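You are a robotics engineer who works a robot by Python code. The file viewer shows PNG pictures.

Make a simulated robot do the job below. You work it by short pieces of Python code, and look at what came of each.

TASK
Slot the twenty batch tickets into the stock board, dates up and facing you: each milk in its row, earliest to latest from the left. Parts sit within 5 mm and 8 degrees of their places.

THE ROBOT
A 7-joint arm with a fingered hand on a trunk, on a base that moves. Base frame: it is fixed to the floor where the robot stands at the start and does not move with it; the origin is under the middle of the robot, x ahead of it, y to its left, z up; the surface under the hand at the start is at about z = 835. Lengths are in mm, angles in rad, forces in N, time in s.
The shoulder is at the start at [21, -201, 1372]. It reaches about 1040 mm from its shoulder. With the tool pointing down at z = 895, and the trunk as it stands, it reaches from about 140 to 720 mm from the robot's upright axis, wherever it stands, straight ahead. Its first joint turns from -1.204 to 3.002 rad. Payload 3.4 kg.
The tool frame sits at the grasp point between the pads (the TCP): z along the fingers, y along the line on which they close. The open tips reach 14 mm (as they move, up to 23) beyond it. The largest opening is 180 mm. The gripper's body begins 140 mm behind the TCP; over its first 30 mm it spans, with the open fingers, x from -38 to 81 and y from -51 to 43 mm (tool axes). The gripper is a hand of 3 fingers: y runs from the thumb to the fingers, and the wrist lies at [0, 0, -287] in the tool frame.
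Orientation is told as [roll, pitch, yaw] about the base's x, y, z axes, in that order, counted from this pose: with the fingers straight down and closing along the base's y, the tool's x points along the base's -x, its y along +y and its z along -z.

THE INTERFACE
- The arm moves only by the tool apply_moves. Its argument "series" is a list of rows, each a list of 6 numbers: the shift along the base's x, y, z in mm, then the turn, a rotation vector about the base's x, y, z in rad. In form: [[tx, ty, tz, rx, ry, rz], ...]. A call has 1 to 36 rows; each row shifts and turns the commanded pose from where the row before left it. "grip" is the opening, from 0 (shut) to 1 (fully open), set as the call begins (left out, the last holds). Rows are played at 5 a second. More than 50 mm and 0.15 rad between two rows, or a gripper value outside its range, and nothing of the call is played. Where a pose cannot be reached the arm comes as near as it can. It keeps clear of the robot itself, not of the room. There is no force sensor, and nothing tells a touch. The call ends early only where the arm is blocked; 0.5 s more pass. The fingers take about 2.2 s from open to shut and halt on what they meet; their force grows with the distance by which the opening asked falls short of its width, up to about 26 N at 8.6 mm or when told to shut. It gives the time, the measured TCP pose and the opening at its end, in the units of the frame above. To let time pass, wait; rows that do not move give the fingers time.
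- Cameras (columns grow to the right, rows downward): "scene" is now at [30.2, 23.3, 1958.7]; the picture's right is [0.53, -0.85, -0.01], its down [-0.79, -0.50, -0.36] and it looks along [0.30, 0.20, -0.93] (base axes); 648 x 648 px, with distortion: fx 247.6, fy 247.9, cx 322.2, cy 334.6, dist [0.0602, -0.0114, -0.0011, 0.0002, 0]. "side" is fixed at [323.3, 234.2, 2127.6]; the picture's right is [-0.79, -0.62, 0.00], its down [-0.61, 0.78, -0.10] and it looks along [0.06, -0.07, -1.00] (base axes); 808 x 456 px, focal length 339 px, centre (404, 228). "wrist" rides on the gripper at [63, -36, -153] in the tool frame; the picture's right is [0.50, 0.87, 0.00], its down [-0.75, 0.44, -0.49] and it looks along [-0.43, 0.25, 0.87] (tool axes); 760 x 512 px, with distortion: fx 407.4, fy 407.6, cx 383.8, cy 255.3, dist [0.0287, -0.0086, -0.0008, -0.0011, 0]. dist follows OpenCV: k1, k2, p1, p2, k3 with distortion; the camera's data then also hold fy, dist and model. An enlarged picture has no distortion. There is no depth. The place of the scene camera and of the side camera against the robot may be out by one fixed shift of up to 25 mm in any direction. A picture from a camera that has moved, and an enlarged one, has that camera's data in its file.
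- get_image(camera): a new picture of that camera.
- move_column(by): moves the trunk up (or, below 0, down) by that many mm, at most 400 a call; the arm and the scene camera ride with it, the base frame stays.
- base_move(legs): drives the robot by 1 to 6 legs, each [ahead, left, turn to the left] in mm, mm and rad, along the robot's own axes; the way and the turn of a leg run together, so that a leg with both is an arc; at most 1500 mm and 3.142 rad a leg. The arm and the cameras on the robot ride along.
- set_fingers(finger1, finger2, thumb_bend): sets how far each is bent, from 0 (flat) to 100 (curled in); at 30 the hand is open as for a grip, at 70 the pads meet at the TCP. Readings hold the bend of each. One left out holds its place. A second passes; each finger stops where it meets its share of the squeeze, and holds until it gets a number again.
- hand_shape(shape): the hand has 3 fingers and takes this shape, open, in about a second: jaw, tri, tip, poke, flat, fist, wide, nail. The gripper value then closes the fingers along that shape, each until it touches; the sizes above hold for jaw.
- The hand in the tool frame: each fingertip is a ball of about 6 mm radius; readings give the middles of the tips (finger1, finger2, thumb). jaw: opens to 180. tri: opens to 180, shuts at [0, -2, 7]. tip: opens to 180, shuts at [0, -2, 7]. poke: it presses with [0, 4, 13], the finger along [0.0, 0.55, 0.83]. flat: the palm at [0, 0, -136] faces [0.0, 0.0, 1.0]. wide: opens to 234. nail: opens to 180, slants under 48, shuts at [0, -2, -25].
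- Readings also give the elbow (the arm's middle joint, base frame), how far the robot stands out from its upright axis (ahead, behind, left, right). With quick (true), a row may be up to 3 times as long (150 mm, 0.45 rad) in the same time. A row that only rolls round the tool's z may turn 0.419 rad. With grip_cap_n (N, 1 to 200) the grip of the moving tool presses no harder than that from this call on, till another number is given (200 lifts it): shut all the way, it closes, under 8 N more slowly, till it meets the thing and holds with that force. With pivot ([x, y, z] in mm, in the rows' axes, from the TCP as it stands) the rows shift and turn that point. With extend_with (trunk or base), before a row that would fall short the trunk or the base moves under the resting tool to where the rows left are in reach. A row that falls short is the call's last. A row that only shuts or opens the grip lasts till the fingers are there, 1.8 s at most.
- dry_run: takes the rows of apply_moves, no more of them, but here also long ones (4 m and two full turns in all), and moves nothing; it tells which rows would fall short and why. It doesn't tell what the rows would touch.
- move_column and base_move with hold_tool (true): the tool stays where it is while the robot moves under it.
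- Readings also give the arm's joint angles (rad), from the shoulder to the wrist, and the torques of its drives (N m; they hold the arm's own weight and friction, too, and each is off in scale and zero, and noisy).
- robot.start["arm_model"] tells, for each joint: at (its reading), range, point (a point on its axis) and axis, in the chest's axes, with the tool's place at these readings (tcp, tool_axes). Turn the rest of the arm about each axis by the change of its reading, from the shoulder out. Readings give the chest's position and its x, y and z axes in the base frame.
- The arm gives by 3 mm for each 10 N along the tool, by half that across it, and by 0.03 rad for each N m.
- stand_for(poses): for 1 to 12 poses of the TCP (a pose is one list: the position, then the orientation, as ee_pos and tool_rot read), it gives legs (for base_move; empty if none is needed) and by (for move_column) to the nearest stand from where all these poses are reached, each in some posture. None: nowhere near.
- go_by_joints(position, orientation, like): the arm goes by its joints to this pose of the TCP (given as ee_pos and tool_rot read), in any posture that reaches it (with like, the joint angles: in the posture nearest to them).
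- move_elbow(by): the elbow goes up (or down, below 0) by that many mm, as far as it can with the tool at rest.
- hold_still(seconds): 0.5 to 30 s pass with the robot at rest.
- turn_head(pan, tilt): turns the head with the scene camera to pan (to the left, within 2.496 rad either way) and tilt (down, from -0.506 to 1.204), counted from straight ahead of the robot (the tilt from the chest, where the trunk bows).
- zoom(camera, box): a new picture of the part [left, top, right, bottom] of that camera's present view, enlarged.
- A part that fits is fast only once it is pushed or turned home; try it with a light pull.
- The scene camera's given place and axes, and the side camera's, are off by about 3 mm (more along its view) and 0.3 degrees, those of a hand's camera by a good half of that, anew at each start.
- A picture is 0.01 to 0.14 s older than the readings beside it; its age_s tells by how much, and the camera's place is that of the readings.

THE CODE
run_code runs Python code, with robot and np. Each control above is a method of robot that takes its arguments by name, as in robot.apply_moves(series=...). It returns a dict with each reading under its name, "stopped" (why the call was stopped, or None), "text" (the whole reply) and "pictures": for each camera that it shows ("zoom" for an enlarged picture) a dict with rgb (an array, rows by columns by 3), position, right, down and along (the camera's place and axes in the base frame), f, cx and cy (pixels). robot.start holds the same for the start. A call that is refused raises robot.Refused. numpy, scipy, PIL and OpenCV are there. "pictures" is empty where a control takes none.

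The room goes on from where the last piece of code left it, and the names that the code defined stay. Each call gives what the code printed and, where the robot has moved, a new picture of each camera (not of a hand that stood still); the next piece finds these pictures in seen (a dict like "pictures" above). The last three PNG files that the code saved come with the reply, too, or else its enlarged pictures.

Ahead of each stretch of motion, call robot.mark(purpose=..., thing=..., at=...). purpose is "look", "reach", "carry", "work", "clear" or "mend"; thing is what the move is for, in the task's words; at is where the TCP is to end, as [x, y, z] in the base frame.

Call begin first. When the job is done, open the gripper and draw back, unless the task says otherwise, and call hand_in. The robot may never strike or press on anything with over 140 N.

Request:
begin()

```text
The code runs in /workdir/runs/start0.
clock: 0.0
ee_pos: [420.3, -443.2, 1233.7]
tool_rot: [0.0, 0.002, -0.001]
finger_gap: 180.1
shape: jaw
bend: [30.0, 30.0, 30.0]
fingertips: [[82.9, 47.8, 6.7], [-82.7, 47.5, 6.7], [-0.1, -96.5, 7.1]]
joint angles: [-0.112, 2.126, 0.033, 1.733, -1.04, 1.4, 1.73]
joint torques: [10.59, 18.31, 5.96, -3.92, 0.87, 0.21, -0.01]
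elbow: [74.9, -528.9, 1570.9]
trunk travel left (down, up): [-478.0, 65.0]
robot x, y, heading: [2.4, -3.0, -0.005]
stands out: [513.0, 257.0, 237.0, 613.0]
chest position: [2.5, -9.0, 1371.7]
chest axes: [[1.0, 0.0, -0.0039], [0.0, 1.0, 0.0058], [0.0039, -0.0058, 1.0]]
head pan, tilt: [0.562, 1.201]
at 0 s; pictures: scene, wrist, side
```

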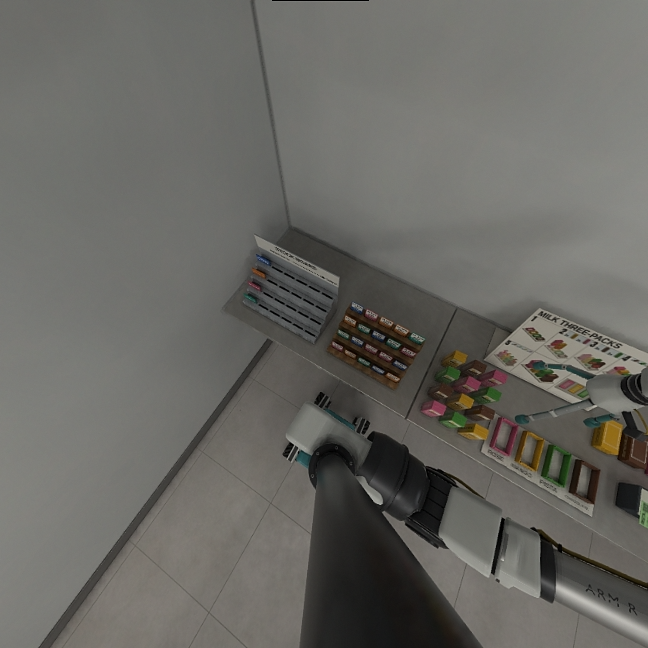

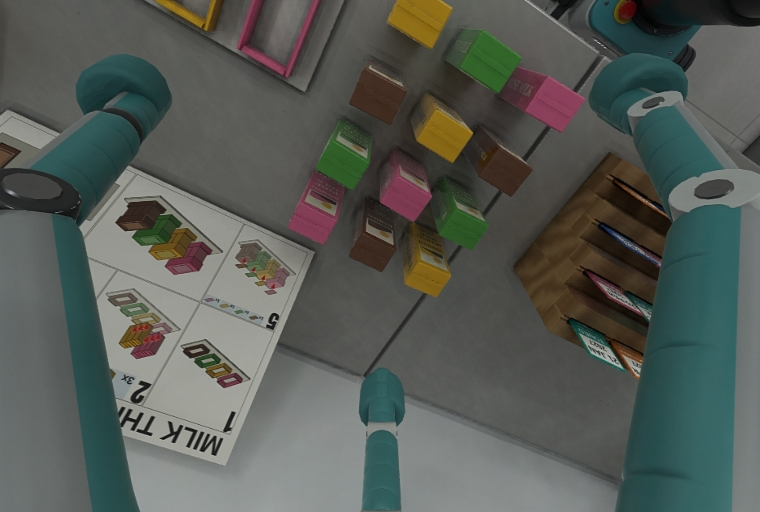

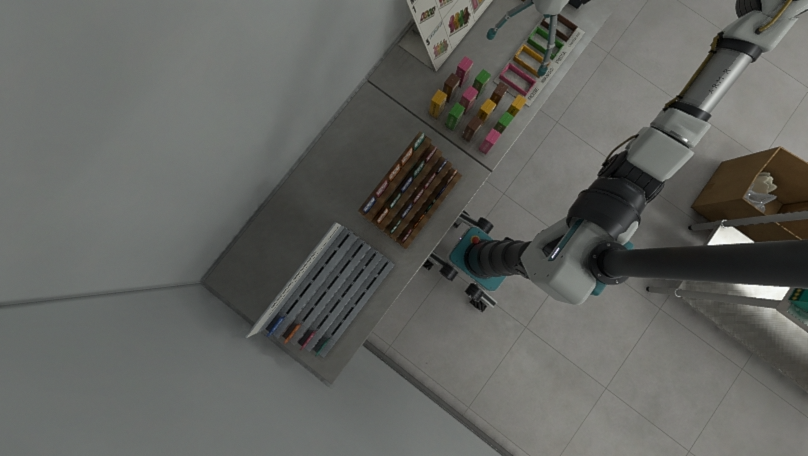

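```python
from PIL import Image
import json
print(robot.start.keys())
for k,v in robot.start.items():
    if k not in ('pictures','text'): print(k, v)
for k,v in robot.start['pictures'].items():
    print(k, {a:b for a,b in v.items() if a!='rgb'})
z1=robot.zoom(camera='scene', box=[230,225,350,345])
z2=robot.zoom(camera='scene', box=[320,290,430,400])
print(z1['text'])
for z in (z1,z2):
    print({a:(b if a!='rgb' else b.shape) for a,b in z['pictures']['zoom'].items()})
```

```text
dict_keys(['stopped', 'text', 'clock', 'ee_pos', 'tool_rot', 'finger_gap', 'shape', 'bend', 'fingertips', 'joint angles', 'joint torques', 'elbow', 'trunk travel left (down, up)', 'robot x, y, heading', 'stands out', 'chest position', 'chest axes', 'head pan, tilt', 'pictures', 'arm_model'])
stopped None
clock 0.0
ee_pos [420.3, -443.2, 1233.7]
tool_rot [0.0, 0.002, -0.001]
finger_gap 180.1
shape jaw
bend [30.0, 30.0, 30.0]
fingertips [[82.9, 47.8, 6.7], [-82.7, 47.5, 6.7], [-0.1, -96.5, 7.1]]
joint angles [-0.112, 2.126, 0.033, 1.733, -1.04, 1.4, 1.73]
joint torques [10.59, 18.31, 5.96, -3.92, 0.87, 0.21, -0.01]
elbow [74.9, -528.9, 1570.9]
trunk travel left (down, up) [-478.0, 65.0]
robot x, y, heading [2.4, -3.0, -0.005]
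stands out [513.0, 257.0, 237.0, 613.0]
chest position [2.5, -9.0, 1371.7]
chest axes [[1.0, 0.0, -0.0039], [0.0, 1.0, 0.0058], [0.0039, -0.0058, 1.0]]
head pan, tilt [0.562, 1.201]
arm_model {'at': [-0.11257, 2.12616, 0.03281, 1.73329, -1.04022, 1.39975, 1.7291], 'range': [[-1.15192, 2.96706], [-0.40143, 2.56563], [-2.56563, 2.56563], [0.03491, 2.51327], [-2.86234, 2.86234], [-2.00713, 2.00713], [-3.00197, 3.00197]], 'point': [[17.7, -118.0, 1.3], [17.7, -193.0, 1.7], [24.4, -290.7, 62.8], [72.2, -518.2, 202.6], [189.9, -527.5, 199.9], [414.6, -424.9, 158.7], [414.9, -425.5, 103.7]], 'axis': [[0.0, -1.0, 0.0058], [-0.9939, 0.0007, 0.1107], [0.0583, -0.8466, 0.529], [0.0613, 0.5319, 0.8446], [0.9739, 0.1536, -0.1674], [-0.1576, 0.9874, -0.0112], [0.0045, -0.0107, -0.9999]], 'slides': [False, False, False, False, False, False, False], 'tcp': [415.9, -427.9, -128.5], 'tool_axes': [[-1.0, 0.0, -0.0045], [0.0, 0.9999, -0.0107], [0.0045, -0.0107, -0.9999]]}
scene {'position': array([  30.2,   23.3, 1958.7]), 'right': array([ 0.5335, -0.8458, -0.0058]), 'down': array([-0.7889, -0.4951, -0.3639]), 'along': array([ 0.3049,  0.1988, -0.9314]), 'f': 247.6, 'cx': 322.2, 'cy': 334.6, 'fy': 247.9, 'dist': array([ 0.0602, -0.0114, -0.0011,  0.0002,  0.    ]), 'model': 'radial', 'age_s': 0.041}
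wrist {'position': array([ 357.5, -478.8, 1389.3]), 'right': array([-5.004e-01,  8.657e-01,  8.000e-04]), 'down': array([0.7543, 0.4356, 0.4912]), 'along': array([ 0.4249,  0.2464, -0.8711]), 'f': 407.4, 'cx': 383.8, 'cy': 255.3, 'fy': 407.6, 'dist': array([ 0.0287, -0.0086, -0.0008, -0.0011,  0.    ]), 'model': 'radial', 'age_s': 0.024}
side {'position': array([ 323.3,  234.2, 2127.6]), 'right': array([-0.7881, -0.6156,  0.    ]), 'down': array([-0.6128,  0.7845, -0.095 ]), 'along': array([ 0.0585, -0.0749, -0.9955]), 'f': 339.1, 'cx': 404.0, 'cy': 228.0, 'age_s': 0.047}
5.43 times; it has an f, cx and cy of its own
{'position': array([  30.2,   23.3, 1958.7]), 'right': array([ 0.5335, -0.8458, -0.0058]), 'down': array([-0.7889, -0.4951, -0.3639]), 'along': array([ 0.3049,  0.1988, -0.9314]), 'f': 1345.5, 'cx': 496.9, 'cy': 589.2, 'age_s': 0.041, 'rgb': (648, 648, 3)}
{'position': array([  30.2,   23.3, 1958.7]), 'right': array([ 0.5335, -0.8458, -0.0058]), 'down': array([-0.7889, -0.4951, -0.3639]), 'along': array([ 0.3049,  0.1988, -0.9314]), 'f': 1463.9, 'cx': 15.4, 'cy': 262.8, 'age_s': 0.041, 'rgb': (648, 648, 3)}
at 0 s; pictures: 002_zoom.png, 003_zoom.png
```

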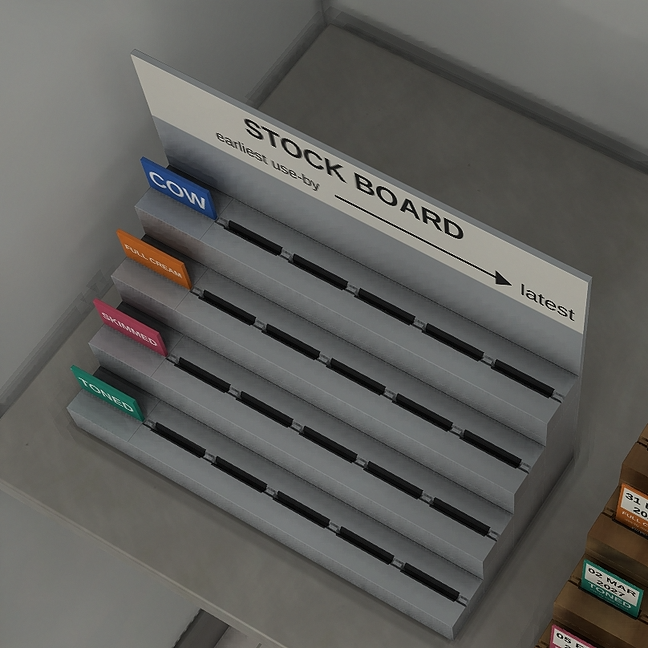

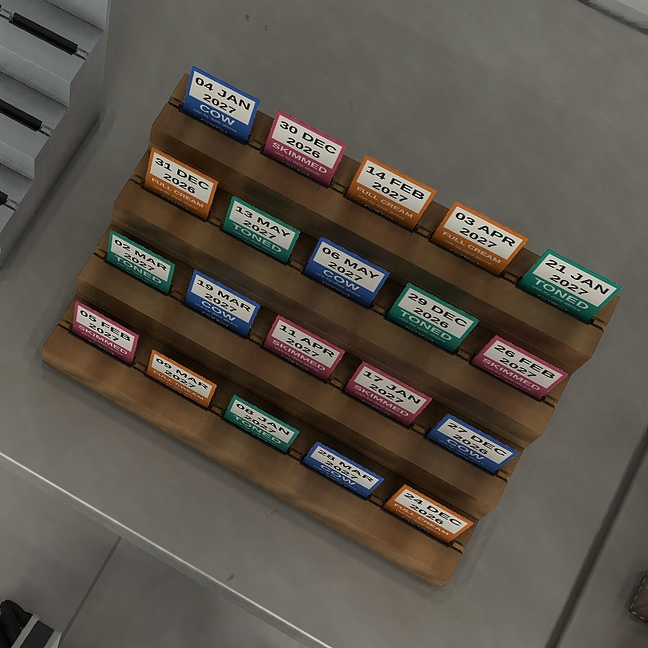

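```python
Z={}
Z['sc_board']=z1['pictures']['zoom']; Z['sc_rack']=z2['pictures']['zoom']
z=robot.zoom(camera='side', box=[240,215,410,365]); Z['sd_board']=z['pictures']['zoom']; print(z['text'])
z=robot.zoom(camera='side', box=[350,125,475,255]); Z['sd_rack']=z['pictures']['zoom']; print(z['text'])
for k in Z: print(k,{a:(b if a!='rgb' else b.shape) for a,b in Z[k].items()})
import os; print(os.getcwd(), os.listdir('.'))
```

```text
3.04 times; it has an f, cx and cy of its own
3.51 times; it has an f, cx and cy of its own
sc_board {'position': array([  30.2,   23.3, 1958.7]), 'right': array([ 0.5335, -0.8458, -0.0058]), 'down': array([-0.7889, -0.4951, -0.3639]), 'along': array([ 0.3049,  0.1988, -0.9314]), 'f': 1345.5, 'cx': 496.9, 'cy': 589.2, 'age_s': 0.041, 'rgb': (648, 648, 3)}
sc_rack {'position': array([  30.2,   23.3, 1958.7]), 'right': array([ 0.5335, -0.8458, -0.0058]), 'down': array([-0.7889, -0.4951, -0.3639]), 'along': array([ 0.3049,  0.1988, -0.9314]), 'f': 1463.9, 'cx': 15.4, 'cy': 262.8, 'age_s': 0.041, 'rgb': (648, 648, 3)}
sd_board {'position': array([ 323.3,  234.2, 2127.6]), 'right': array([-0.7881, -0.6156,  0.    ]), 'down': array([-0.6128,  0.7845, -0.095 ]), 'along': array([ 0.0585, -0.0749, -0.9955]), 'f': 1030.9, 'cx': 644.2, 'cy': 39.5, 'age_s': 0.047, 'rgb': (456, 808, 3)}
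sd_rack {'position': array([ 323.3,  234.2, 2127.6]), 'right': array([-0.7881, -0.6156,  0.    ]), 'down': array([-0.6128,  0.7845, -0.095 ]), 'along': array([ 0.0585, -0.0749, -0.9955]), 'f': 1189.6, 'cx': 374.2, 'cy': 361.3, 'age_s': 0.047, 'rgb': (456, 808, 3)}
/workdir/runs/start0 ['now.json', '.link', '.new', '.mark', '.shown', 'printed.txt', 'pics']
at 0 s; pictures: 004_zoom.png, 005_zoom.png
```

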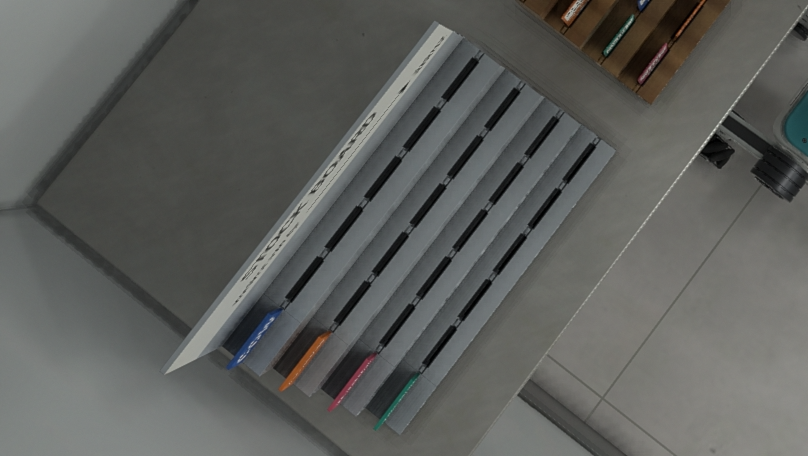

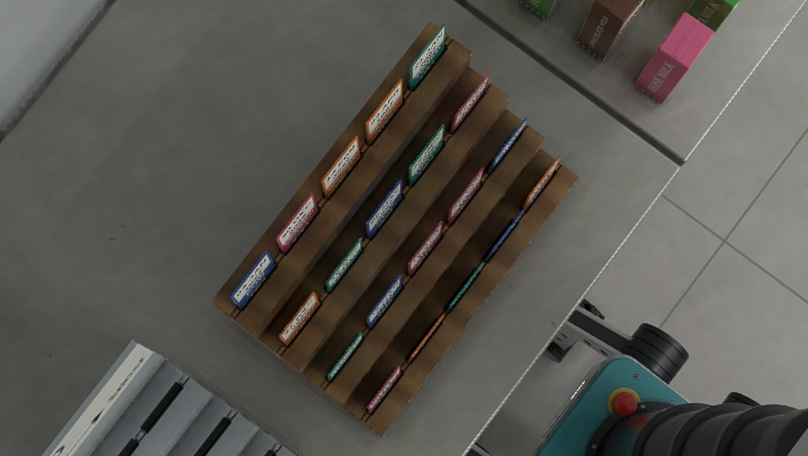

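```python
import cv2
def rot_crop(img, c, ang, size, s):
    M=cv2.getRotationMatrix2D(c, ang, s)
    M[0,2]+=size[0]/2-c[0]; M[1,2]+=size[1]/2-c[1]
    return cv2.warpAffine(img,M,size,flags=cv2.INTER_CUBIC)
im=rot_crop(Z['sc_rack']['rgb'],(335,325),25,(1500,1100),2.7)
Image.fromarray(im).save('a.png')
im=rot_crop(Z['sc_board']['rgb'],(330,360),27,(1500,1200),2.4)
Image.fromarray(im).save('b.png')
```

```text
at 0 s; pictures: a.png, b.png
```

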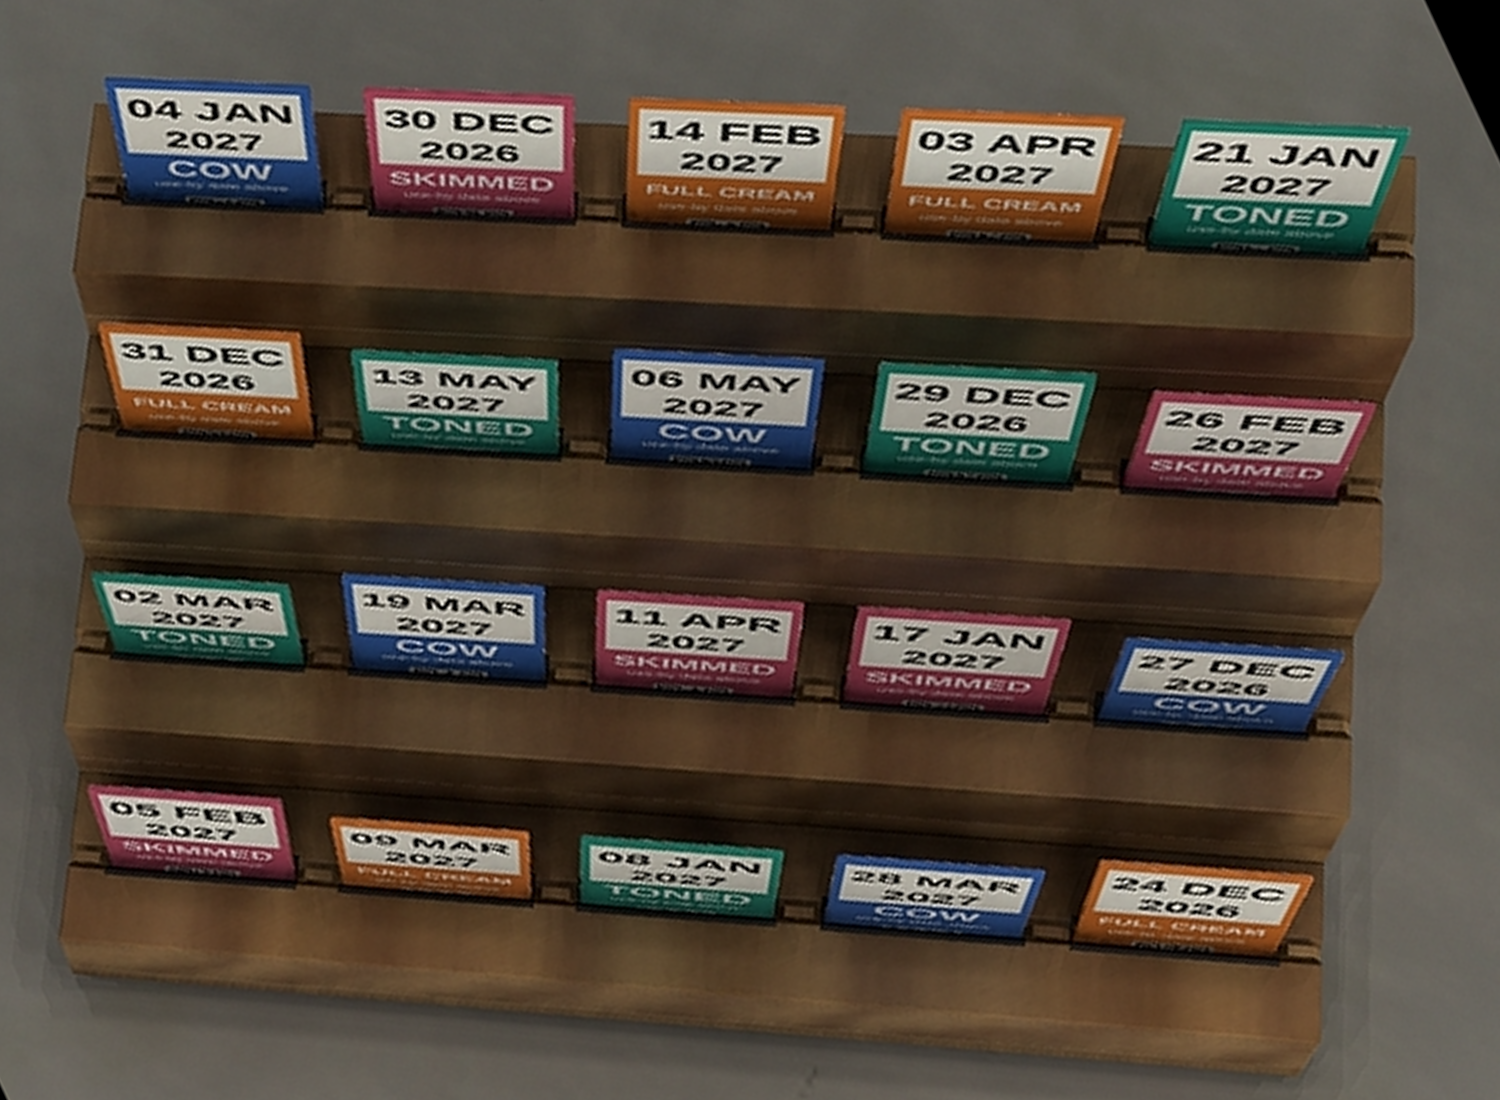

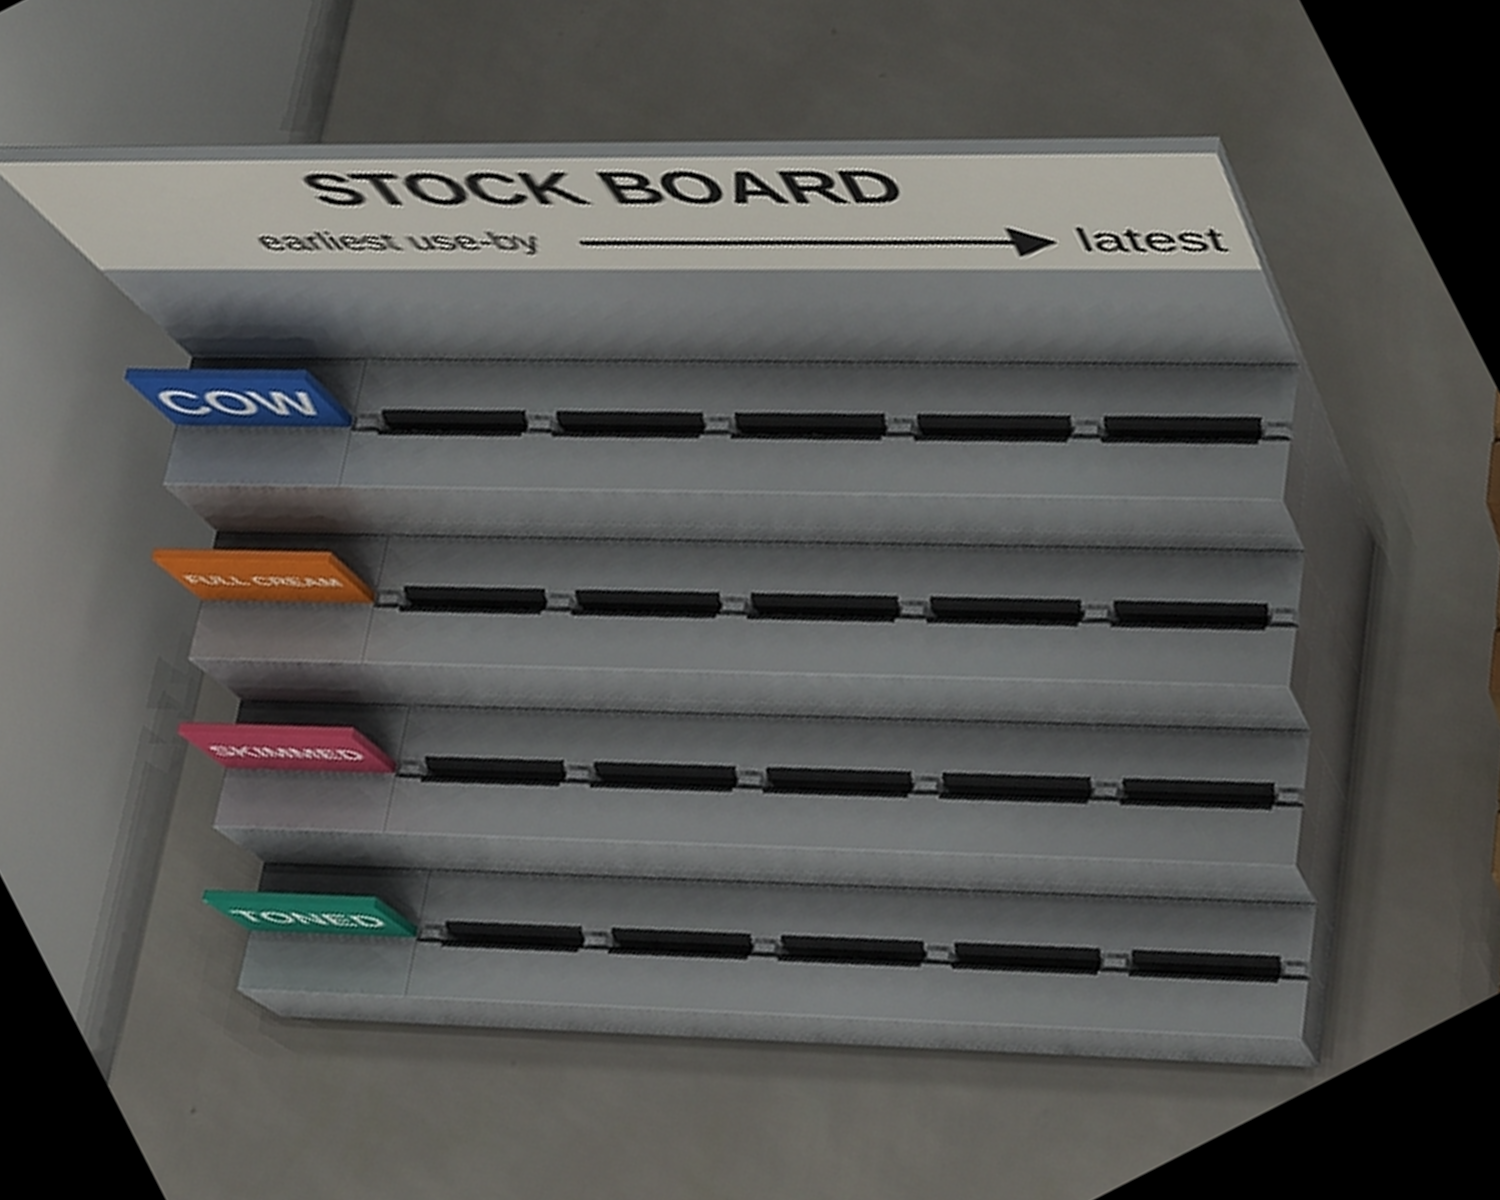

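```python
def ray(cam,uv):
    u,v=uv
    fx=cam['f']; fy=cam.get('fy',fx)
    x=(u-cam['cx'])/fx; y=(v-cam['cy'])/fy
    if 'dist' in cam and cam['dist'] is not None:
        p=cv2.undistortPoints(np.array([[[x,y]]],float),np.eye(3),np.array(cam['dist'],float))[0,0]; x,y=p
    d=x*cam['right']+y*cam['down']+cam['along']
    return np.array(cam['position'],float), d/np.linalg.norm(d)
def proj(cam,P):
    P=np.atleast_2d(np.array(P,float))-cam['position']
    R=np.array([cam['right'],cam['down'],cam['along']]).T
    q=np.linalg.solve(R,P.T).T
    x=q[:,0]/q[:,2]; y=q[:,1]/q[:,2]
    if 'dist' in cam and cam['dist'] is not None:
        k1,k2,p1,p2,k3=cam['dist']; r2=x*x+y*y; k=1+k1*r2+k2*r2**2+k3*r2**3
        x,y=x*k+2*p1*x*y+p2*(r2+2*x*x), y*k+p1*(r2+2*y*y)+2*p2*x*y
    return np.stack([x*cam['f']+cam['cx'], y*cam.get('fy',cam['f'])+cam['cy']],1)
def tri(obs):
    A=np.zeros((3,3)); b=np.zeros(3); rs=[ray(c,uv) for c,uv in obs]
    for o,d in rs:
        M=np.eye(3)-np.outer(d,d); A+=M; b+=M@o
    p=np.linalg.solve(A,b)
    return p,[round(float(np.linalg.norm(np.cross(p-o,d))),2) for o,d in rs]
def onz(cam,uv,z):
    o,d=ray(cam,uv); return o+d*(z-o[2])/d[2]
np.set_printoptions(precision=2,suppress=True,linewidth=160)
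sb,db,sr,dr=Z['sc_board'],Z['sd_board'],Z['sc_rack'],Z['sd_rack']
print('board sign top right',tri([(sb,(591,277)),(db,(437,21))]))
print('board sign top left',tri([(sb,(132,51)),(db,(164,372))]))
print('board front right top',tri([(sb,(452,627)),(db,(615,149))]))
print('board front left top',tri([(sb,(67,407)),(db,(402,434))]))
for a,b in [((524,378),(461,79)),((491,448),(503,107)),((461,516),(543,137)),((431,582),(580,162)),((255,237),(304,280)),((180,440),(440,346))]:
    print('slot',tri([(sb,a),(db,b)]))
print('rack front right',tri([(sr,(450,578)),(dr,(578,177))]))
print('rack front left',tri([(sr,(43,352)),(dr,(385,436))]))
print('rack back right',tri([(sr,(620,297)),(dr,(431,22))]))
print('rack back left',tri([(sr,(185,73)),(dr,(213,302))]))
print('t r3c4 TR',tri([(sr,(621,288)),(dr,(443,25))]))
print('t r3c0 TL',tri([(sr,(193,67)),(dr,(231,296))]))
print('t r0c4 TR',tri([(sr,(473,523)),(dr,(559,157))]))
print('t r0c0 TL',tri([(sr,(77,301)),(dr,(366,409))]))
for i,box in enumerate([[350,125,485,201],[340,180,475,256]]):
    Z['sd_r%d'%i]=robot.zoom(camera='side', box=box)['pictures']['zoom']
```

```text
board sign top right (array([ 552.26,  272.36, 1120.08]), [3.58, 3.58])
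board sign top left (array([ 547.32,  698.33, 1109.44]), [3.52, 3.52])
board front right top (array([341.19, 269.35, 860.43]), [3.21, 3.21])
board front left top (array([332.97, 690.81, 859.27]), [2.39, 2.39])
slot (array([522.12, 310.45, 983.38]), [2.85, 2.85])
slot (array([470.18, 309.15, 944.37]), [3.92, 3.92])
slot (array([416.85, 308.52, 905.62]), [2.07, 2.07])
slot (array([365.35, 307.45, 863.49]), [2.65, 2.65])
slot (array([521.37, 588.61, 973.53]), [1.78, 1.78])
slot (array([362.5 , 584.34, 853.75]), [1.75, 1.75])
rack front right (array([ 345.69, -148.96,  875.67]), [2.39, 2.39])
rack front left (array([338.14, 196.73, 863.37]), [2.4, 2.4])
rack back right (array([ 550.09, -145.54,  996.24]), [3.67, 3.67])
rack back left (array([546.75, 201.72, 987.84]), [3.25, 3.25])
t r3c4 TR (array([ 530.1 , -134.62, 1044.19]), [2.94, 2.94])
t r3c0 TL (array([ 526.53,  189.16, 1040.16]), [3.74, 3.74])
t r0c4 TR (array([ 372.76, -136.82,  930.97]), [2.18, 2.18])
t r0c0 TL (array([370.02, 188.07, 918.96]), [1.56, 1.56])
at 0 s; pictures: 006_zoom.png, 007_zoom.png
```

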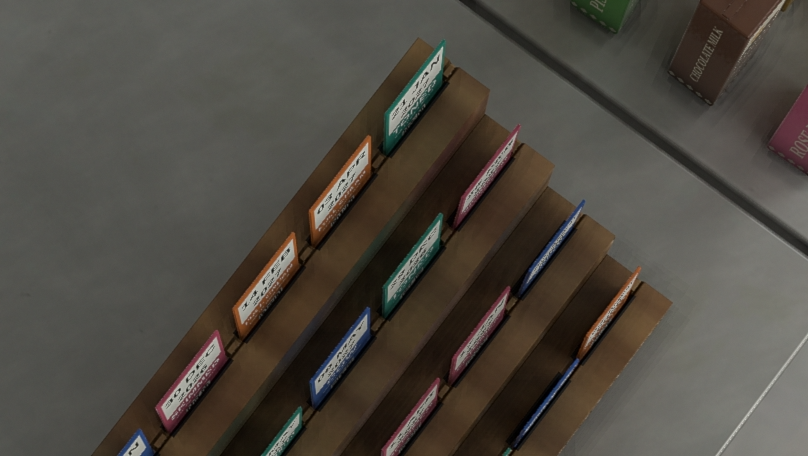

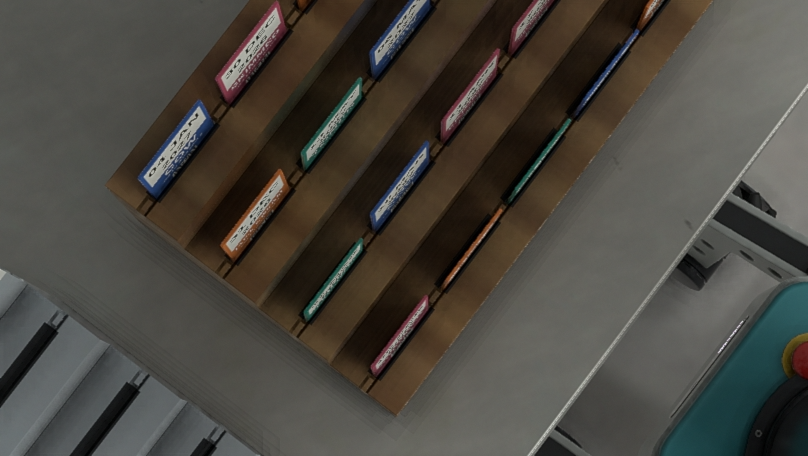

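```python
h1=robot.zoom(camera='scene', box=[505,330,648,473])['pictures']['zoom']
h2=robot.zoom(camera='side', box=[460,0,620,90])['pictures']['zoom']
h3=robot.zoom(camera='side', box=[400,170,640,330])['pictures']['zoom']
print(robot.start['text'])
print([m for m in dir(robot) if not m.startswith('_')])
```

```text
clock: 0.0
ee_pos: [420.3, -443.2, 1233.7]
tool_rot: [0.0, 0.002, -0.001]
finger_gap: 180.1
shape: jaw
bend: [30.0, 30.0, 30.0]
fingertips: [[82.9, 47.8, 6.7], [-82.7, 47.5, 6.7], [-0.1, -96.5, 7.1]]
joint angles: [-0.112, 2.126, 0.033, 1.733, -1.04, 1.4, 1.73]
joint torques: [10.59, 18.31, 5.96, -3.92, 0.87, 0.21, -0.01]
elbow: [74.9, -528.9, 1570.9]
trunk travel left (down, up): [-478.0, 65.0]
robot x, y, heading: [2.4, -3.0, -0.005]
stands out: [513.0, 257.0, 237.0, 613.0]
chest position: [2.5, -9.0, 1371.7]
chest axes: [[1.0, 0.0, -0.0039], [0.0, 1.0, 0.0058], [0.0039, -0.0058, 1.0]]
head pan, tilt: [0.562, 1.201]
['Refused', 'start']
at 0 s; pictures: 008_zoom.png, 009_zoom.png, 010_zoom.png
```

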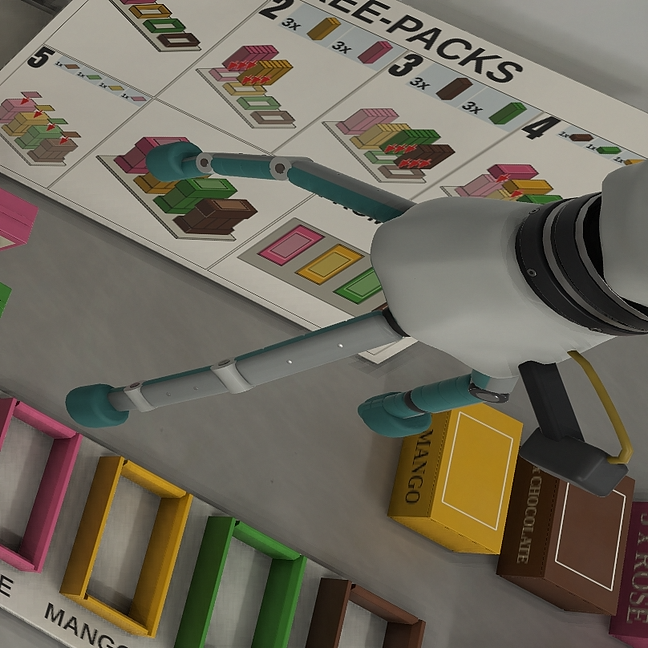

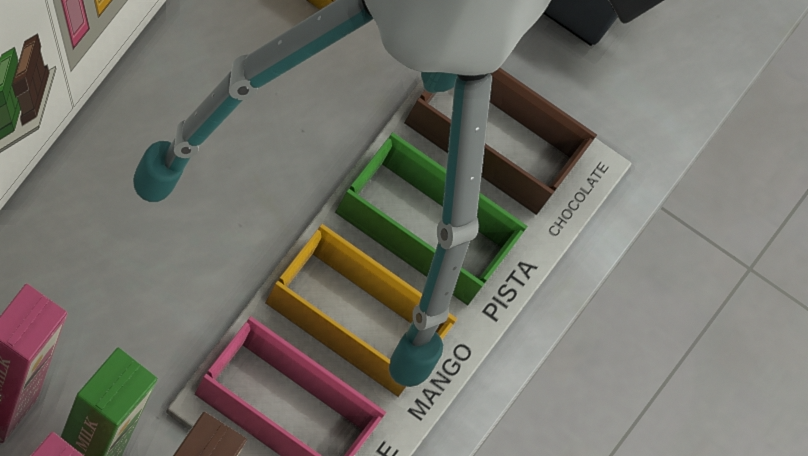

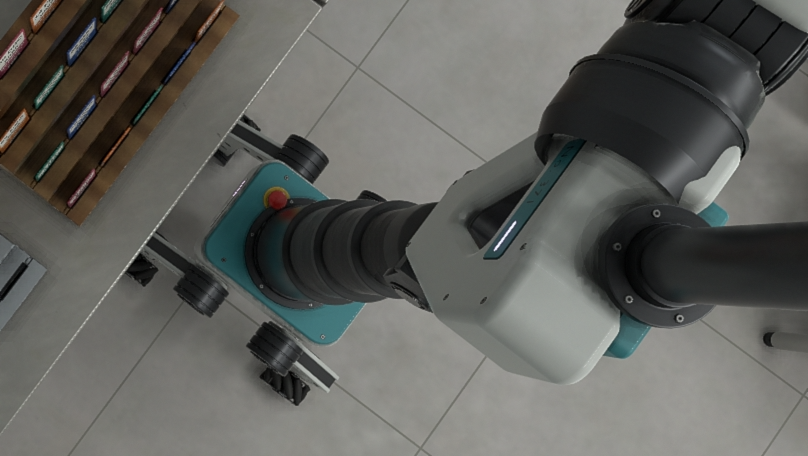

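```python
from scipy.spatial.transform import Rotation as Rot
R0=np.array([[-1,0,0],[0,1,0],[0,0,-1.]])
def toolR(rpy): return Rot.from_euler('xyz',rpy).as_matrix()@R0
S=robot.start
Rt=toolR(S['tool_rot']); pt=np.array(S['ee_pos'])
for n,a,b in [('f1 tip',(97,405),(416,360)),('f1 dip',(137,397),(428,320)),('f1 pip',(230,377),(458,233)),('f1 root',(395,320),(474,75)),
              ('f2 tip',(172,160),(158,172)),('f2 dip',(204,163),(184,146)),('f2 pip',(283,168),(241,82))]:
    p,e=tri([(h1,a),(h2,b)]); q=Rt.T@(p-pt); print(n,p,q,np.hypot(q[0],q[1]),e)
sc=S['pictures']['scene']; sd=S['pictures']['side']
print('counter corners',onz(sd,(330,384),835),onz(sd,(202,283),835),onz(sd,(492,171),835),onz(sd,(369,82),835))
print('wall floor',onz(sd,(366,342),0),onz(sd,(517,455),0), onz(sc,(272,343),0),onz(sc,(60,630),0))
print('base',onz(h3,(232,133),100),onz(h3,(142,248),100),onz(h3,(333,385),100))
for y in (330,380,420):
  pass
print(robot.stand_for(poses=[[522,588,1040,0,0,-1.57],[530,-110,1040,0,0,-1.57],[364,588,900,0,0,-1.57],[370,-110,900,0,0,-1.57],[364,240,900,0,0,-1.57]]))
```

```text
f1 tip [ 341.11 -398.69 1248.2 ] [ 79.26  44.43 -14.34] 90.86557204774557 [2.91, 2.91]
f1 dip [ 348.52 -404.76 1269.04] [ 71.89  38.37 -35.2 ] 81.48356246002729 [3.5, 3.5]
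f1 pip [ 361.89 -413.09 1318.81] [ 58.61  30.05 -84.99] 65.86565350829126 [4.05, 4.05]
f1 root [ 398.51 -430.77 1381.24] [  22.1    12.41 -147.49] 25.342182255060894 [3.77, 3.77]
f2 tip [ 515.06 -400.43 1243.41] [-94.7   42.87  -9.9 ] 103.95294861855425 [5.06, 5.06]
f2 dip [ 507.83 -403.79 1266.69] [-87.43  39.49 -33.17] 95.9326939395481 [5.15, 5.15]
f2 pip [ 495.14 -412.55 1315.38] [-74.65  30.73 -81.83] 80.7250537806509 [5.24, 5.24]
counter corners [259.33 757.04 835.  ] [871.3  770.02 835.  ] [ 266.54 -249.47  835.  ] [ 869.92 -238.55  835.  ]
wall floor [200.71 768.09   0.  ] [-910.84  726.62    0.  ] [384.06 757.13   0.  ] [-1586.42   733.91     0.  ]
base [ 220.43 -178.82  100.  ] [222.54 130.22 100.  ] [-259.77  110.76  100.  ]
{'stopped': None, 'text': 'legs: [[150.0, 300.0, 0.0]]\nby: 0.0', 'legs': [[150.0, 300.0, 0.0]], 'by': 0.0, 'pictures': {}}
at 0 s; pictures: scene, wrist, side
```

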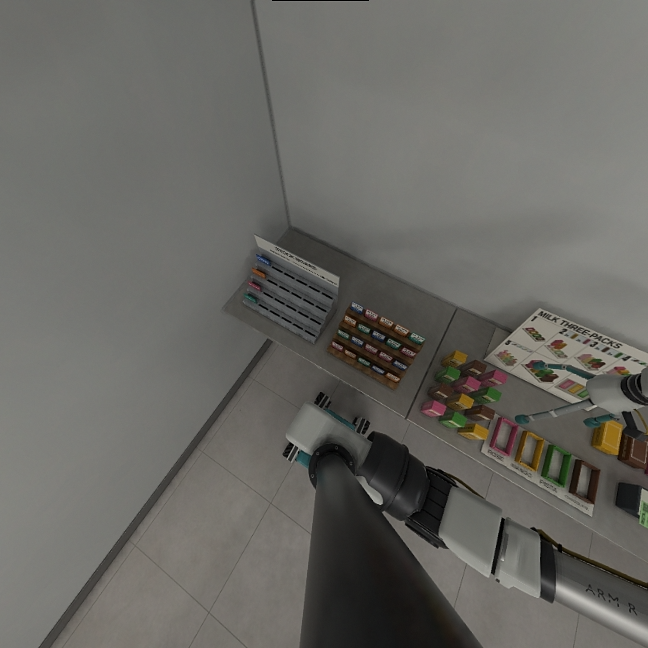

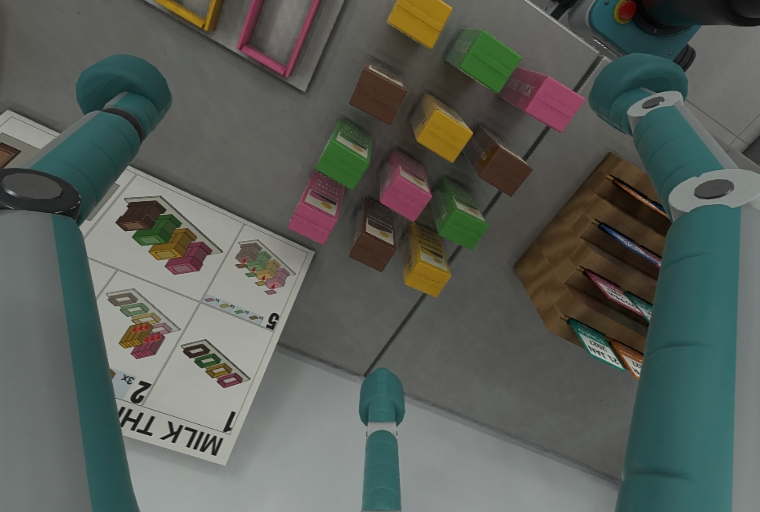

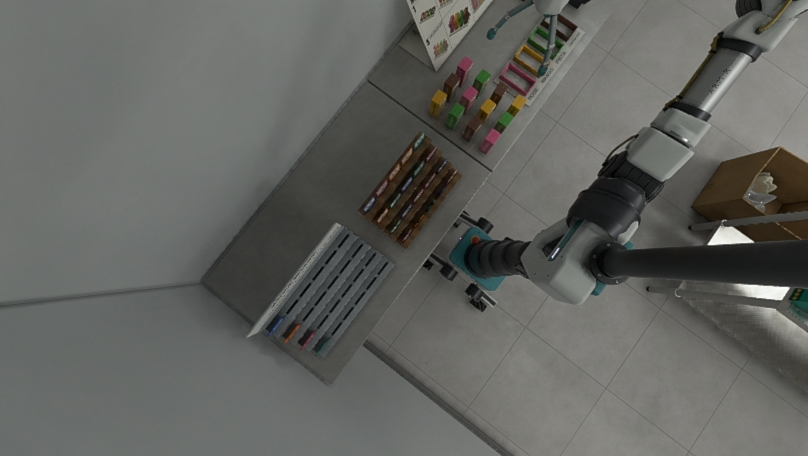

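```python
from scipy.optimize import least_squares
AM=S['arm_model']; qa=np.array(AM['at']); qr=np.array(AM['range']); AP=np.array(AM['point']); AX=np.array(AM['axis']); AX/=np.linalg.norm(AX,axis=1)[:,None]
def fk(q,chest=np.array([2.5,-9,1371.7])):
    R=np.eye(3); t=np.zeros(3); pts=[]
    for i in range(7):
        pts.append(R@AP[i]+t+chest)
        Ri=Rot.from_rotvec(AX[i]*(q[i]-qa[i])).as_matrix()
        t=t+R@(AP[i]-Ri@AP[i]); R=R@Ri
    return R@np.array(AM['tcp'])+t+chest, R@np.array(AM['tool_axes']).T, pts
def ik(p,R,q0,chest,w=0.5,lim=True):
    def f(q):
        a,b,_=fk(q,chest)
        return np.r_[a-p,300*Rot.from_matrix(b@R.T).as_rotvec(),w*(q-q0)*np.array([1,1,1,1,.3,.3,.1])]
    r=least_squares(f,np.clip(q0,qr[:,0]+1e-3,qr[:,1]-1e-3),bounds=(qr[:,0],qr[:,1]) if lim else (-np.inf,np.inf))
    return r.x,np.linalg.norm(r.fun[:6])
T=[(530,-110,1100),(530,-110,1020),(370,-110,900),(370,160,900),(530,160,1020),(364,308,900),(522,308,1100),(364,588,900),(522,588,1020),(522,588,1100)]
for bx,by in [(0,400),(0,330),(50,330)]:
  ch=np.array([2.5+bx,-9+by,1371.7]); print('base',bx,by)
  for p in T:
    q,e=ik(np.array(p),toolR([0,0,-np.pi/2]),qa+np.array([0,0,0,0,0,0,1.2]),ch,lim=False)
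    print(p,q,round(e,2),fk(q,ch)[2][3])
```

```text
base 0 400
(530, -110, 1100) [-0.71  2.28  0.02  1.33 -0.74  1.04  2.94] 0.0 [ 208.63  -91.59 1545.77]
(530, -110, 1020) [-0.88  2.3   0.01  1.33 -0.67  0.88  2.91] 0.0 [ 237.61  -88.15 1514.57]
(370, -110, 900) [-0.76  1.93 -0.08  1.66 -1.26  0.71  3.21] 0.0 [ 134.19 -162.82 1450.2 ]
(370, 160, 900) [-1.08  2.57  0.25  2.   -1.5   0.48  4.23] 0.0 [ 324.46   -1.95 1501.91]
(530, 160, 1020) [-0.92  2.66  0.23  1.66 -0.75  0.71  3.51] 0.0 [ 312.37   28.17 1560.13]
(364, 308, 900) [-1.15  2.96  0.43  1.98 -1.45  0.46  4.6 ] 0.0 [ 379.62  143.   1503.25]
(522, 308, 1100) [-0.81  2.91  0.38  1.69 -0.6   0.81  3.69] 0.0 [ 312.99  122.87 1613.63]
(364, 588, 900) [-1.15  3.61  0.53  1.53 -0.65  0.51  4.35] 0.0 [ 338.27  387.   1483.79]
(522, 588, 1020) [-1.06  3.54  0.41  1.22 -0.23  0.84  3.83] 0.0 [ 338.79  359.91 1519.54]
(522, 588, 1100) [-0.91  3.51  0.45  1.24 -0.17  0.95  3.8 ] 0.0 [ 316.55  351.19 1567.79]
base 0 330
(530, -110, 1100) [-0.7   2.35  0.07  1.47 -0.78  0.99  3.11] 0.0 [ 218.71 -144.15 1562.09]
(530, -110, 1020) [-0.86  2.36  0.06  1.46 -0.74  0.83  3.09] 0.0 [ 250.12 -139.88 1529.77]
(370, -110, 900) [-0.01  1.32 -0.28  1.8  -1.88  1.35  3.43] 0.0 [  50.08 -243.66 1273.08]
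(370, 160, 900) [-1.12  2.76  0.34  2.   -1.5   0.47  4.43] 0.0 [ 358.52   -5.16 1503.32]
(530, 160, 1020) [-0.94  2.79  0.29  1.67 -0.71  0.69  3.62] 0.0 [ 332.73    6.42 1564.77]
(364, 308, 900) [-1.16  3.14  0.48  1.9  -1.3   0.45  4.62] 0.0 [ 383.64  142.42 1502.92]
(522, 308, 1100) [-0.83  3.05  0.43  1.63 -0.51  0.81  3.75] 0.0 [ 323.34  108.86 1611.77]
(364, 588, 900) [-1.17  3.77  0.49  1.35 -0.42  0.59  4.24] 0.0 [ 310.14  365.69 1465.67]
(522, 588, 1020) [-1.12  3.71  0.32  0.98 -0.08  0.96  3.82] 0.0 [ 321.53  342.89 1483.38]
(522, 588, 1100) [-0.97  3.68  0.37  1.01 -0.03  1.06  3.8 ] 0.0 [ 304.12  336.53 1531.45]
base 50 330
(530, -110, 1100) [-0.56  2.23  0.04  1.63 -0.95  1.02  3.22] 0.0 [ 222.42 -174.66 1558.63]
(530, -110, 1020) [-0.74  2.25  0.04  1.61 -0.94  0.83  3.21] 0.0 [ 257.77 -169.94 1531.93]
(370, -110, 900) [-0.61  1.82 -0.11  1.91 -1.6   0.81  3.56] 0.0 [ 148.63 -245.47 1432.18]
(370, 160, 900) [-1.14  2.73  0.39  2.14 -1.76  0.53  4.73] 0.0 [ 407.52  -13.66 1496.77]
(530, 160, 1020) [-0.89  2.74  0.3   1.83 -0.86  0.65  3.77] 0.0 [ 367.43  -11.31 1576.68]
(364, 308, 900) [-1.17  3.15  0.55  2.02 -1.55  0.49  4.93] 0.0 [ 434.46  150.32 1499.43]
(522, 308, 1100) [-0.78  3.02  0.47  1.79 -0.6   0.75  3.87] 0.0 [ 358.76   96.89 1628.04]
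(364, 588, 900) [-1.11  3.8   0.56  1.46 -0.5   0.53  4.38] 0.0 [ 345.83  377.16 1478.38]
(522, 588, 1020) [-1.02  3.69  0.44  1.18 -0.16  0.86  3.92] 0.0 [ 359.7   340.41 1515.35]
(522, 588, 1100) [-0.87  3.65  0.5   1.21 -0.1   0.96  3.89] 0.0 [ 338.02  330.73 1563.8 ]
at 0 s; pictures: none, as the robot has not moved
```

```python
# ideal S-R-S model from arm_model
def isect(i,j):
    A=np.zeros((3,3));b=np.zeros(3)
    for k in (i,j):
        M=np.eye(3)-np.outer(AX[k],AX[k]);A+=M;b+=M@AP[k]
    p=np.linalg.solve(A,b);return p,[np.linalg.norm(np.cross(p-AP[k],AX[k])) for k in (i,j)]
for i,j in [(0,1),(1,2),(2,3),(3,4),(4,5),(5,6)]: print(i,j,isect(i,j))
for q in ([0,0,0,0,0,0,0],[0,0,0,1.57,0,0,0],[1.57,0,0,0,0,0,0]):
    a,b,c=fk(np.array(q),np.zeros(3)); print(a,b.round(2).tolist(),np.array(c).round(0).tolist())
```

```text
0 1 (array([  17.7 , -193.  ,    1.72]), [np.float64(0.017392155809160995), np.float64(0.01739215580916073)])
1 2 (array([  17.67, -192.99,    1.72]), [np.float64(0.020527786848827823), np.float64(0.020527786848793042)])
2 3 (array([  56.15, -518.46,  203.95]), [np.float64(16.106741202567147), np.float64(16.106741202567147)])
3 4 (array([  75.71, -531.58,  210.76]), [np.float64(16.059665576184784), np.float64(16.059665576184873)])
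4 5 (array([ 425.06, -490.41,  159.46]), [np.float64(0.018114131006718073), np.float64(0.018114131006647466)])
5 6 (array([ 414.63, -424.92,  158.7 ]), [np.float64(0.025007614742222826), np.float64(0.025007614742427818)])
[   19.53  -265.26 -1025.01] [[0.0, 1.0, 0.0], [1.0, -0.0, -0.01], [-0.01, 0.0, -1.0]] [[18.0, -118.0, 1.0], [18.0, -193.0, 2.0], [18.0, -194.0, -114.0], [51.0, -195.0, -383.0], [19.0, -196.0, -497.0], [19.0, -264.0, -738.0], [19.0, -264.0, -793.0]]
[ 692.87 -261.84 -414.1 ] [[0.0, -0.0, 1.0], [1.0, 0.01, -0.0], [-0.01, 1.0, 0.0]] [[18.0, -118.0, 1.0], [18.0, -193.0, 2.0], [18.0, -194.0, -114.0], [51.0, -195.0, -383.0], [164.0, -195.0, -415.0], [406.0, -262.0, -414.0], [461.0, -262.0, -414.0]]
[1044.85 -259.3     3.13] [[-0.0, -0.0, 1.0], [1.0, 0.01, 0.0], [-0.01, 1.0, 0.0]] [[18.0, -118.0, 1.0], [18.0, -193.0, 2.0], [133.0, -193.0, 2.0], [402.0, -193.0, 34.0], [516.0, -193.0, 2.0], [758.0, -259.0, 3.0], [813.0, -259.0, 3.0]]
at 0 s; pictures: none, as the robot has not moved
```

```python
def rodr(a,t):
    K=np.array([[0,-a[2],a[1]],[a[2],0,-a[0]],[-a[1],a[0],0]]); return np.eye(3)+np.sin(t)*K+(1-np.cos(t))*K@K
TCP0=np.array(AM['tcp']); TA0=Rot.from_matrix(np.array(AM['tool_axes']).T).as_matrix()
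def fkJ(q):
    R=np.eye(3); t=np.zeros(3); P=np.zeros((7,3)); A=np.zeros((7,3))
    for i in range(7):
        P[i]=R@AP[i]+t; A[i]=R@AX[i]
        Ri=rodr(AX[i],q[i]-qa[i]); t=t+R@(AP[i]-Ri@AP[i]); R=R@Ri
    p=R@TCP0+t
    return p,R@TA0,np.vstack([np.cross(A,p-P).T,300*A.T]),P
def ik2(p,R,q0,it=60,null=0.15):
    q=q0.copy()
    for k in range(it):
        a,b,J,P=fkJ(q)
        E=R@b.T; w=0.5*np.array([E[2,1]-E[1,2],E[0,2]-E[2,0],E[1,0]-E[0,1]])
        if np.trace(E)<1.2: w=Rot.from_matrix(E).as_rotvec()
        e=np.r_[p-a,300*w]
        Ji=J.T@np.linalg.inv(J@J.T+25*np.eye(6))
        g=np.exp(-(q-qr[:,0])/0.25)-np.exp(-(qr[:,1]-q)/0.25); g=np.clip(g,-3,3)
        d=Ji@e+(np.eye(7)-Ji@J)@g*(null if k<it-6 else 0)
        n=np.abs(d).max(); q=q+d*min(1,0.4/n)
    m=np.minimum(q-qr[:,0],qr[:,1]-q)
    return q,np.linalg.norm(e),m.min(),int(m.argmin()),P
def inchest(p,R,b):
    Rb=rodr([0,0,1],b[2]); c=np.array([b[0],b[1],1371.7+b[3]])
    return Rb.T@(np.array(p)-c)+np.array([0,6,0]),Rb.T@R
T=[(530,-110,1100),(370,-110,900),(370,160,900),(530,160,1020),(364,308,900),(522,308,1100),(364,588,900),(522,588,1020),(522,588,1100)]
seeds={'up':np.array([-0.3,2.1,0,1.7,-1.1,1.2,3.5]),'upflip':np.array([-0.3,2.1,0,1.7,2.0,-1.2,0.4]),'upwrap':np.array([-0.3,2.1,0,1.7,-1.1,1.2,-2.6]),'thumbback':np.array([-0.3,2.1,0,1.7,-1.1,1.2,0.4])}
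for b in [(0,400,0,0),(0,450,0,0),(0,400,0.5,0),(-50,380,0.8,0),(0,400,0.5,-150),(0,450,0,-150)]:
  for sn in ('upflip','upwrap','thumbback'):
    out=[]
    for p in T:
        pp,RR=inchest(p,toolR([0,0,np.pi/2 if sn=='thumbback' else -np.pi/2]),b)
        q,e,m,j,P=ik2(pp,RR,seeds[sn]); out.append('%.2f/j%d%s'%(m,j+1,'' if e<1 else '!'))
    print(b,sn,' '.join(out))
```

```text
(0, 400, 0, 0) upflip 0.40/j1 0.49/j4 0.04/j1 0.12/j1 -0.14/j1 -0.04/j2 -0.80/j2 -0.71/j2 -0.66/j2
(0, 400, 0, 0) upwrap -0.16/j7 -0.03/j7 0.01/j1 0.09/j1 -0.16/j1 -0.06/j2 -0.83/j2 -0.75/j2 -0.70/j2
(0, 400, 0, 0) thumbback 0.37/j1 0.38/j1 0.01/j1 0.10/j1 -0.16/j1 -0.06/j2 -0.83/j2 -0.75/j2 -0.70/j2
(0, 450, 0, 0) upflip 0.38/j1 0.61/j4 0.10/j1 0.17/j1 -0.08/j1 0.05/j2 -0.67/j2 -0.58/j2 -0.53/j2
(0, 450, 0, 0) upwrap -0.29/j7 -0.18/j7 0.07/j1 0.12/j1 -0.11/j1 0.03/j2 -0.70/j2 -0.61/j2 -0.56/j2
(0, 450, 0, 0) thumbback 0.35/j1 0.80/j6 0.07/j1 0.14/j1 -0.11/j1 0.02/j2 -0.70/j2 -0.61/j2 -0.56/j2
(0, 400, 0.5, 0) upflip 0.43/j2 0.36/j4 -0.03/j4 0.23/j4 -0.04/j4 0.19/j4 -0.27/j2 -0.12/j2 -0.08/j2
(0, 400, 0.5, 0) upwrap -0.14/j7 -0.12/j7 0.28/j4 0.60/j7 0.04/j1 0.49/j2 -0.30/j2 -0.15/j2 -0.10/j2
(0, 400, 0.5, 0) thumbback 0.47/j2 0.50/j2 0.28/j4 0.62/j4 0.04/j1 0.48/j2 -0.30/j2 -0.15/j2 -0.10/j2
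(-50, 380, 0.8, 0) upflip 0.23/j2 0.43/j4 0.03/j4 0.26/j4 -0.05/j4 0.20/j4 -0.09/j1 0.12/j1 0.19/j2
(-50, 380, 0.8, 0) upwrap -0.19/j7 -0.19/j7 0.31/j4 0.50/j7 0.27/j4 0.58/j4 -0.11/j1 0.10/j1 0.17/j2
(-50, 380, 0.8, 0) thumbback 0.26/j2 0.32/j2 0.31/j4 0.51/j2 0.27/j4 0.58/j4 -0.11/j1 0.10/j1 0.16/j2
(0, 400, 0.5, -150) upflip 0.38/j2 0.14/j2 -0.24/j4 0.25/j4 -0.26/j4 0.32/j4 -0.15/j2 -0.06/j2 -0.06/j2
(0, 400, 0.5, -150) upwrap -0.17/j7 -0.15/j7 0.13/j4 0.54/j7 0.11/j4 0.45/j2 -0.18/j2 -0.08/j2 -0.08/j2
(0, 400, 0.5, -150) thumbback 0.39/j2 0.18/j2 0.13/j4 0.60/j2 0.11/j4 0.44/j2 -0.18/j2 -0.08/j2 -0.08/j2
(0, 450, 0, -150) upflip 0.42/j2 0.49/j4 0.03/j4 0.27/j2 -0.01/j4 0.08/j2 -0.51/j2 -0.51/j2 -0.51/j2
(0, 450, 0, -150) upwrap -0.32/j7 -0.17/j7 0.41/j4 0.28/j2 0.13/j2 0.06/j2 -0.54/j2 -0.54/j2 -0.54/j2
(0, 450, 0, -150) thumbback 0.37/j2 0.74/j2 0.41/j4 0.24/j2 0.13/j2 0.05/j2 -0.54/j2 -0.54/j2 -0.54/j2
at 0 s; pictures: none, as the robot has not moved
```

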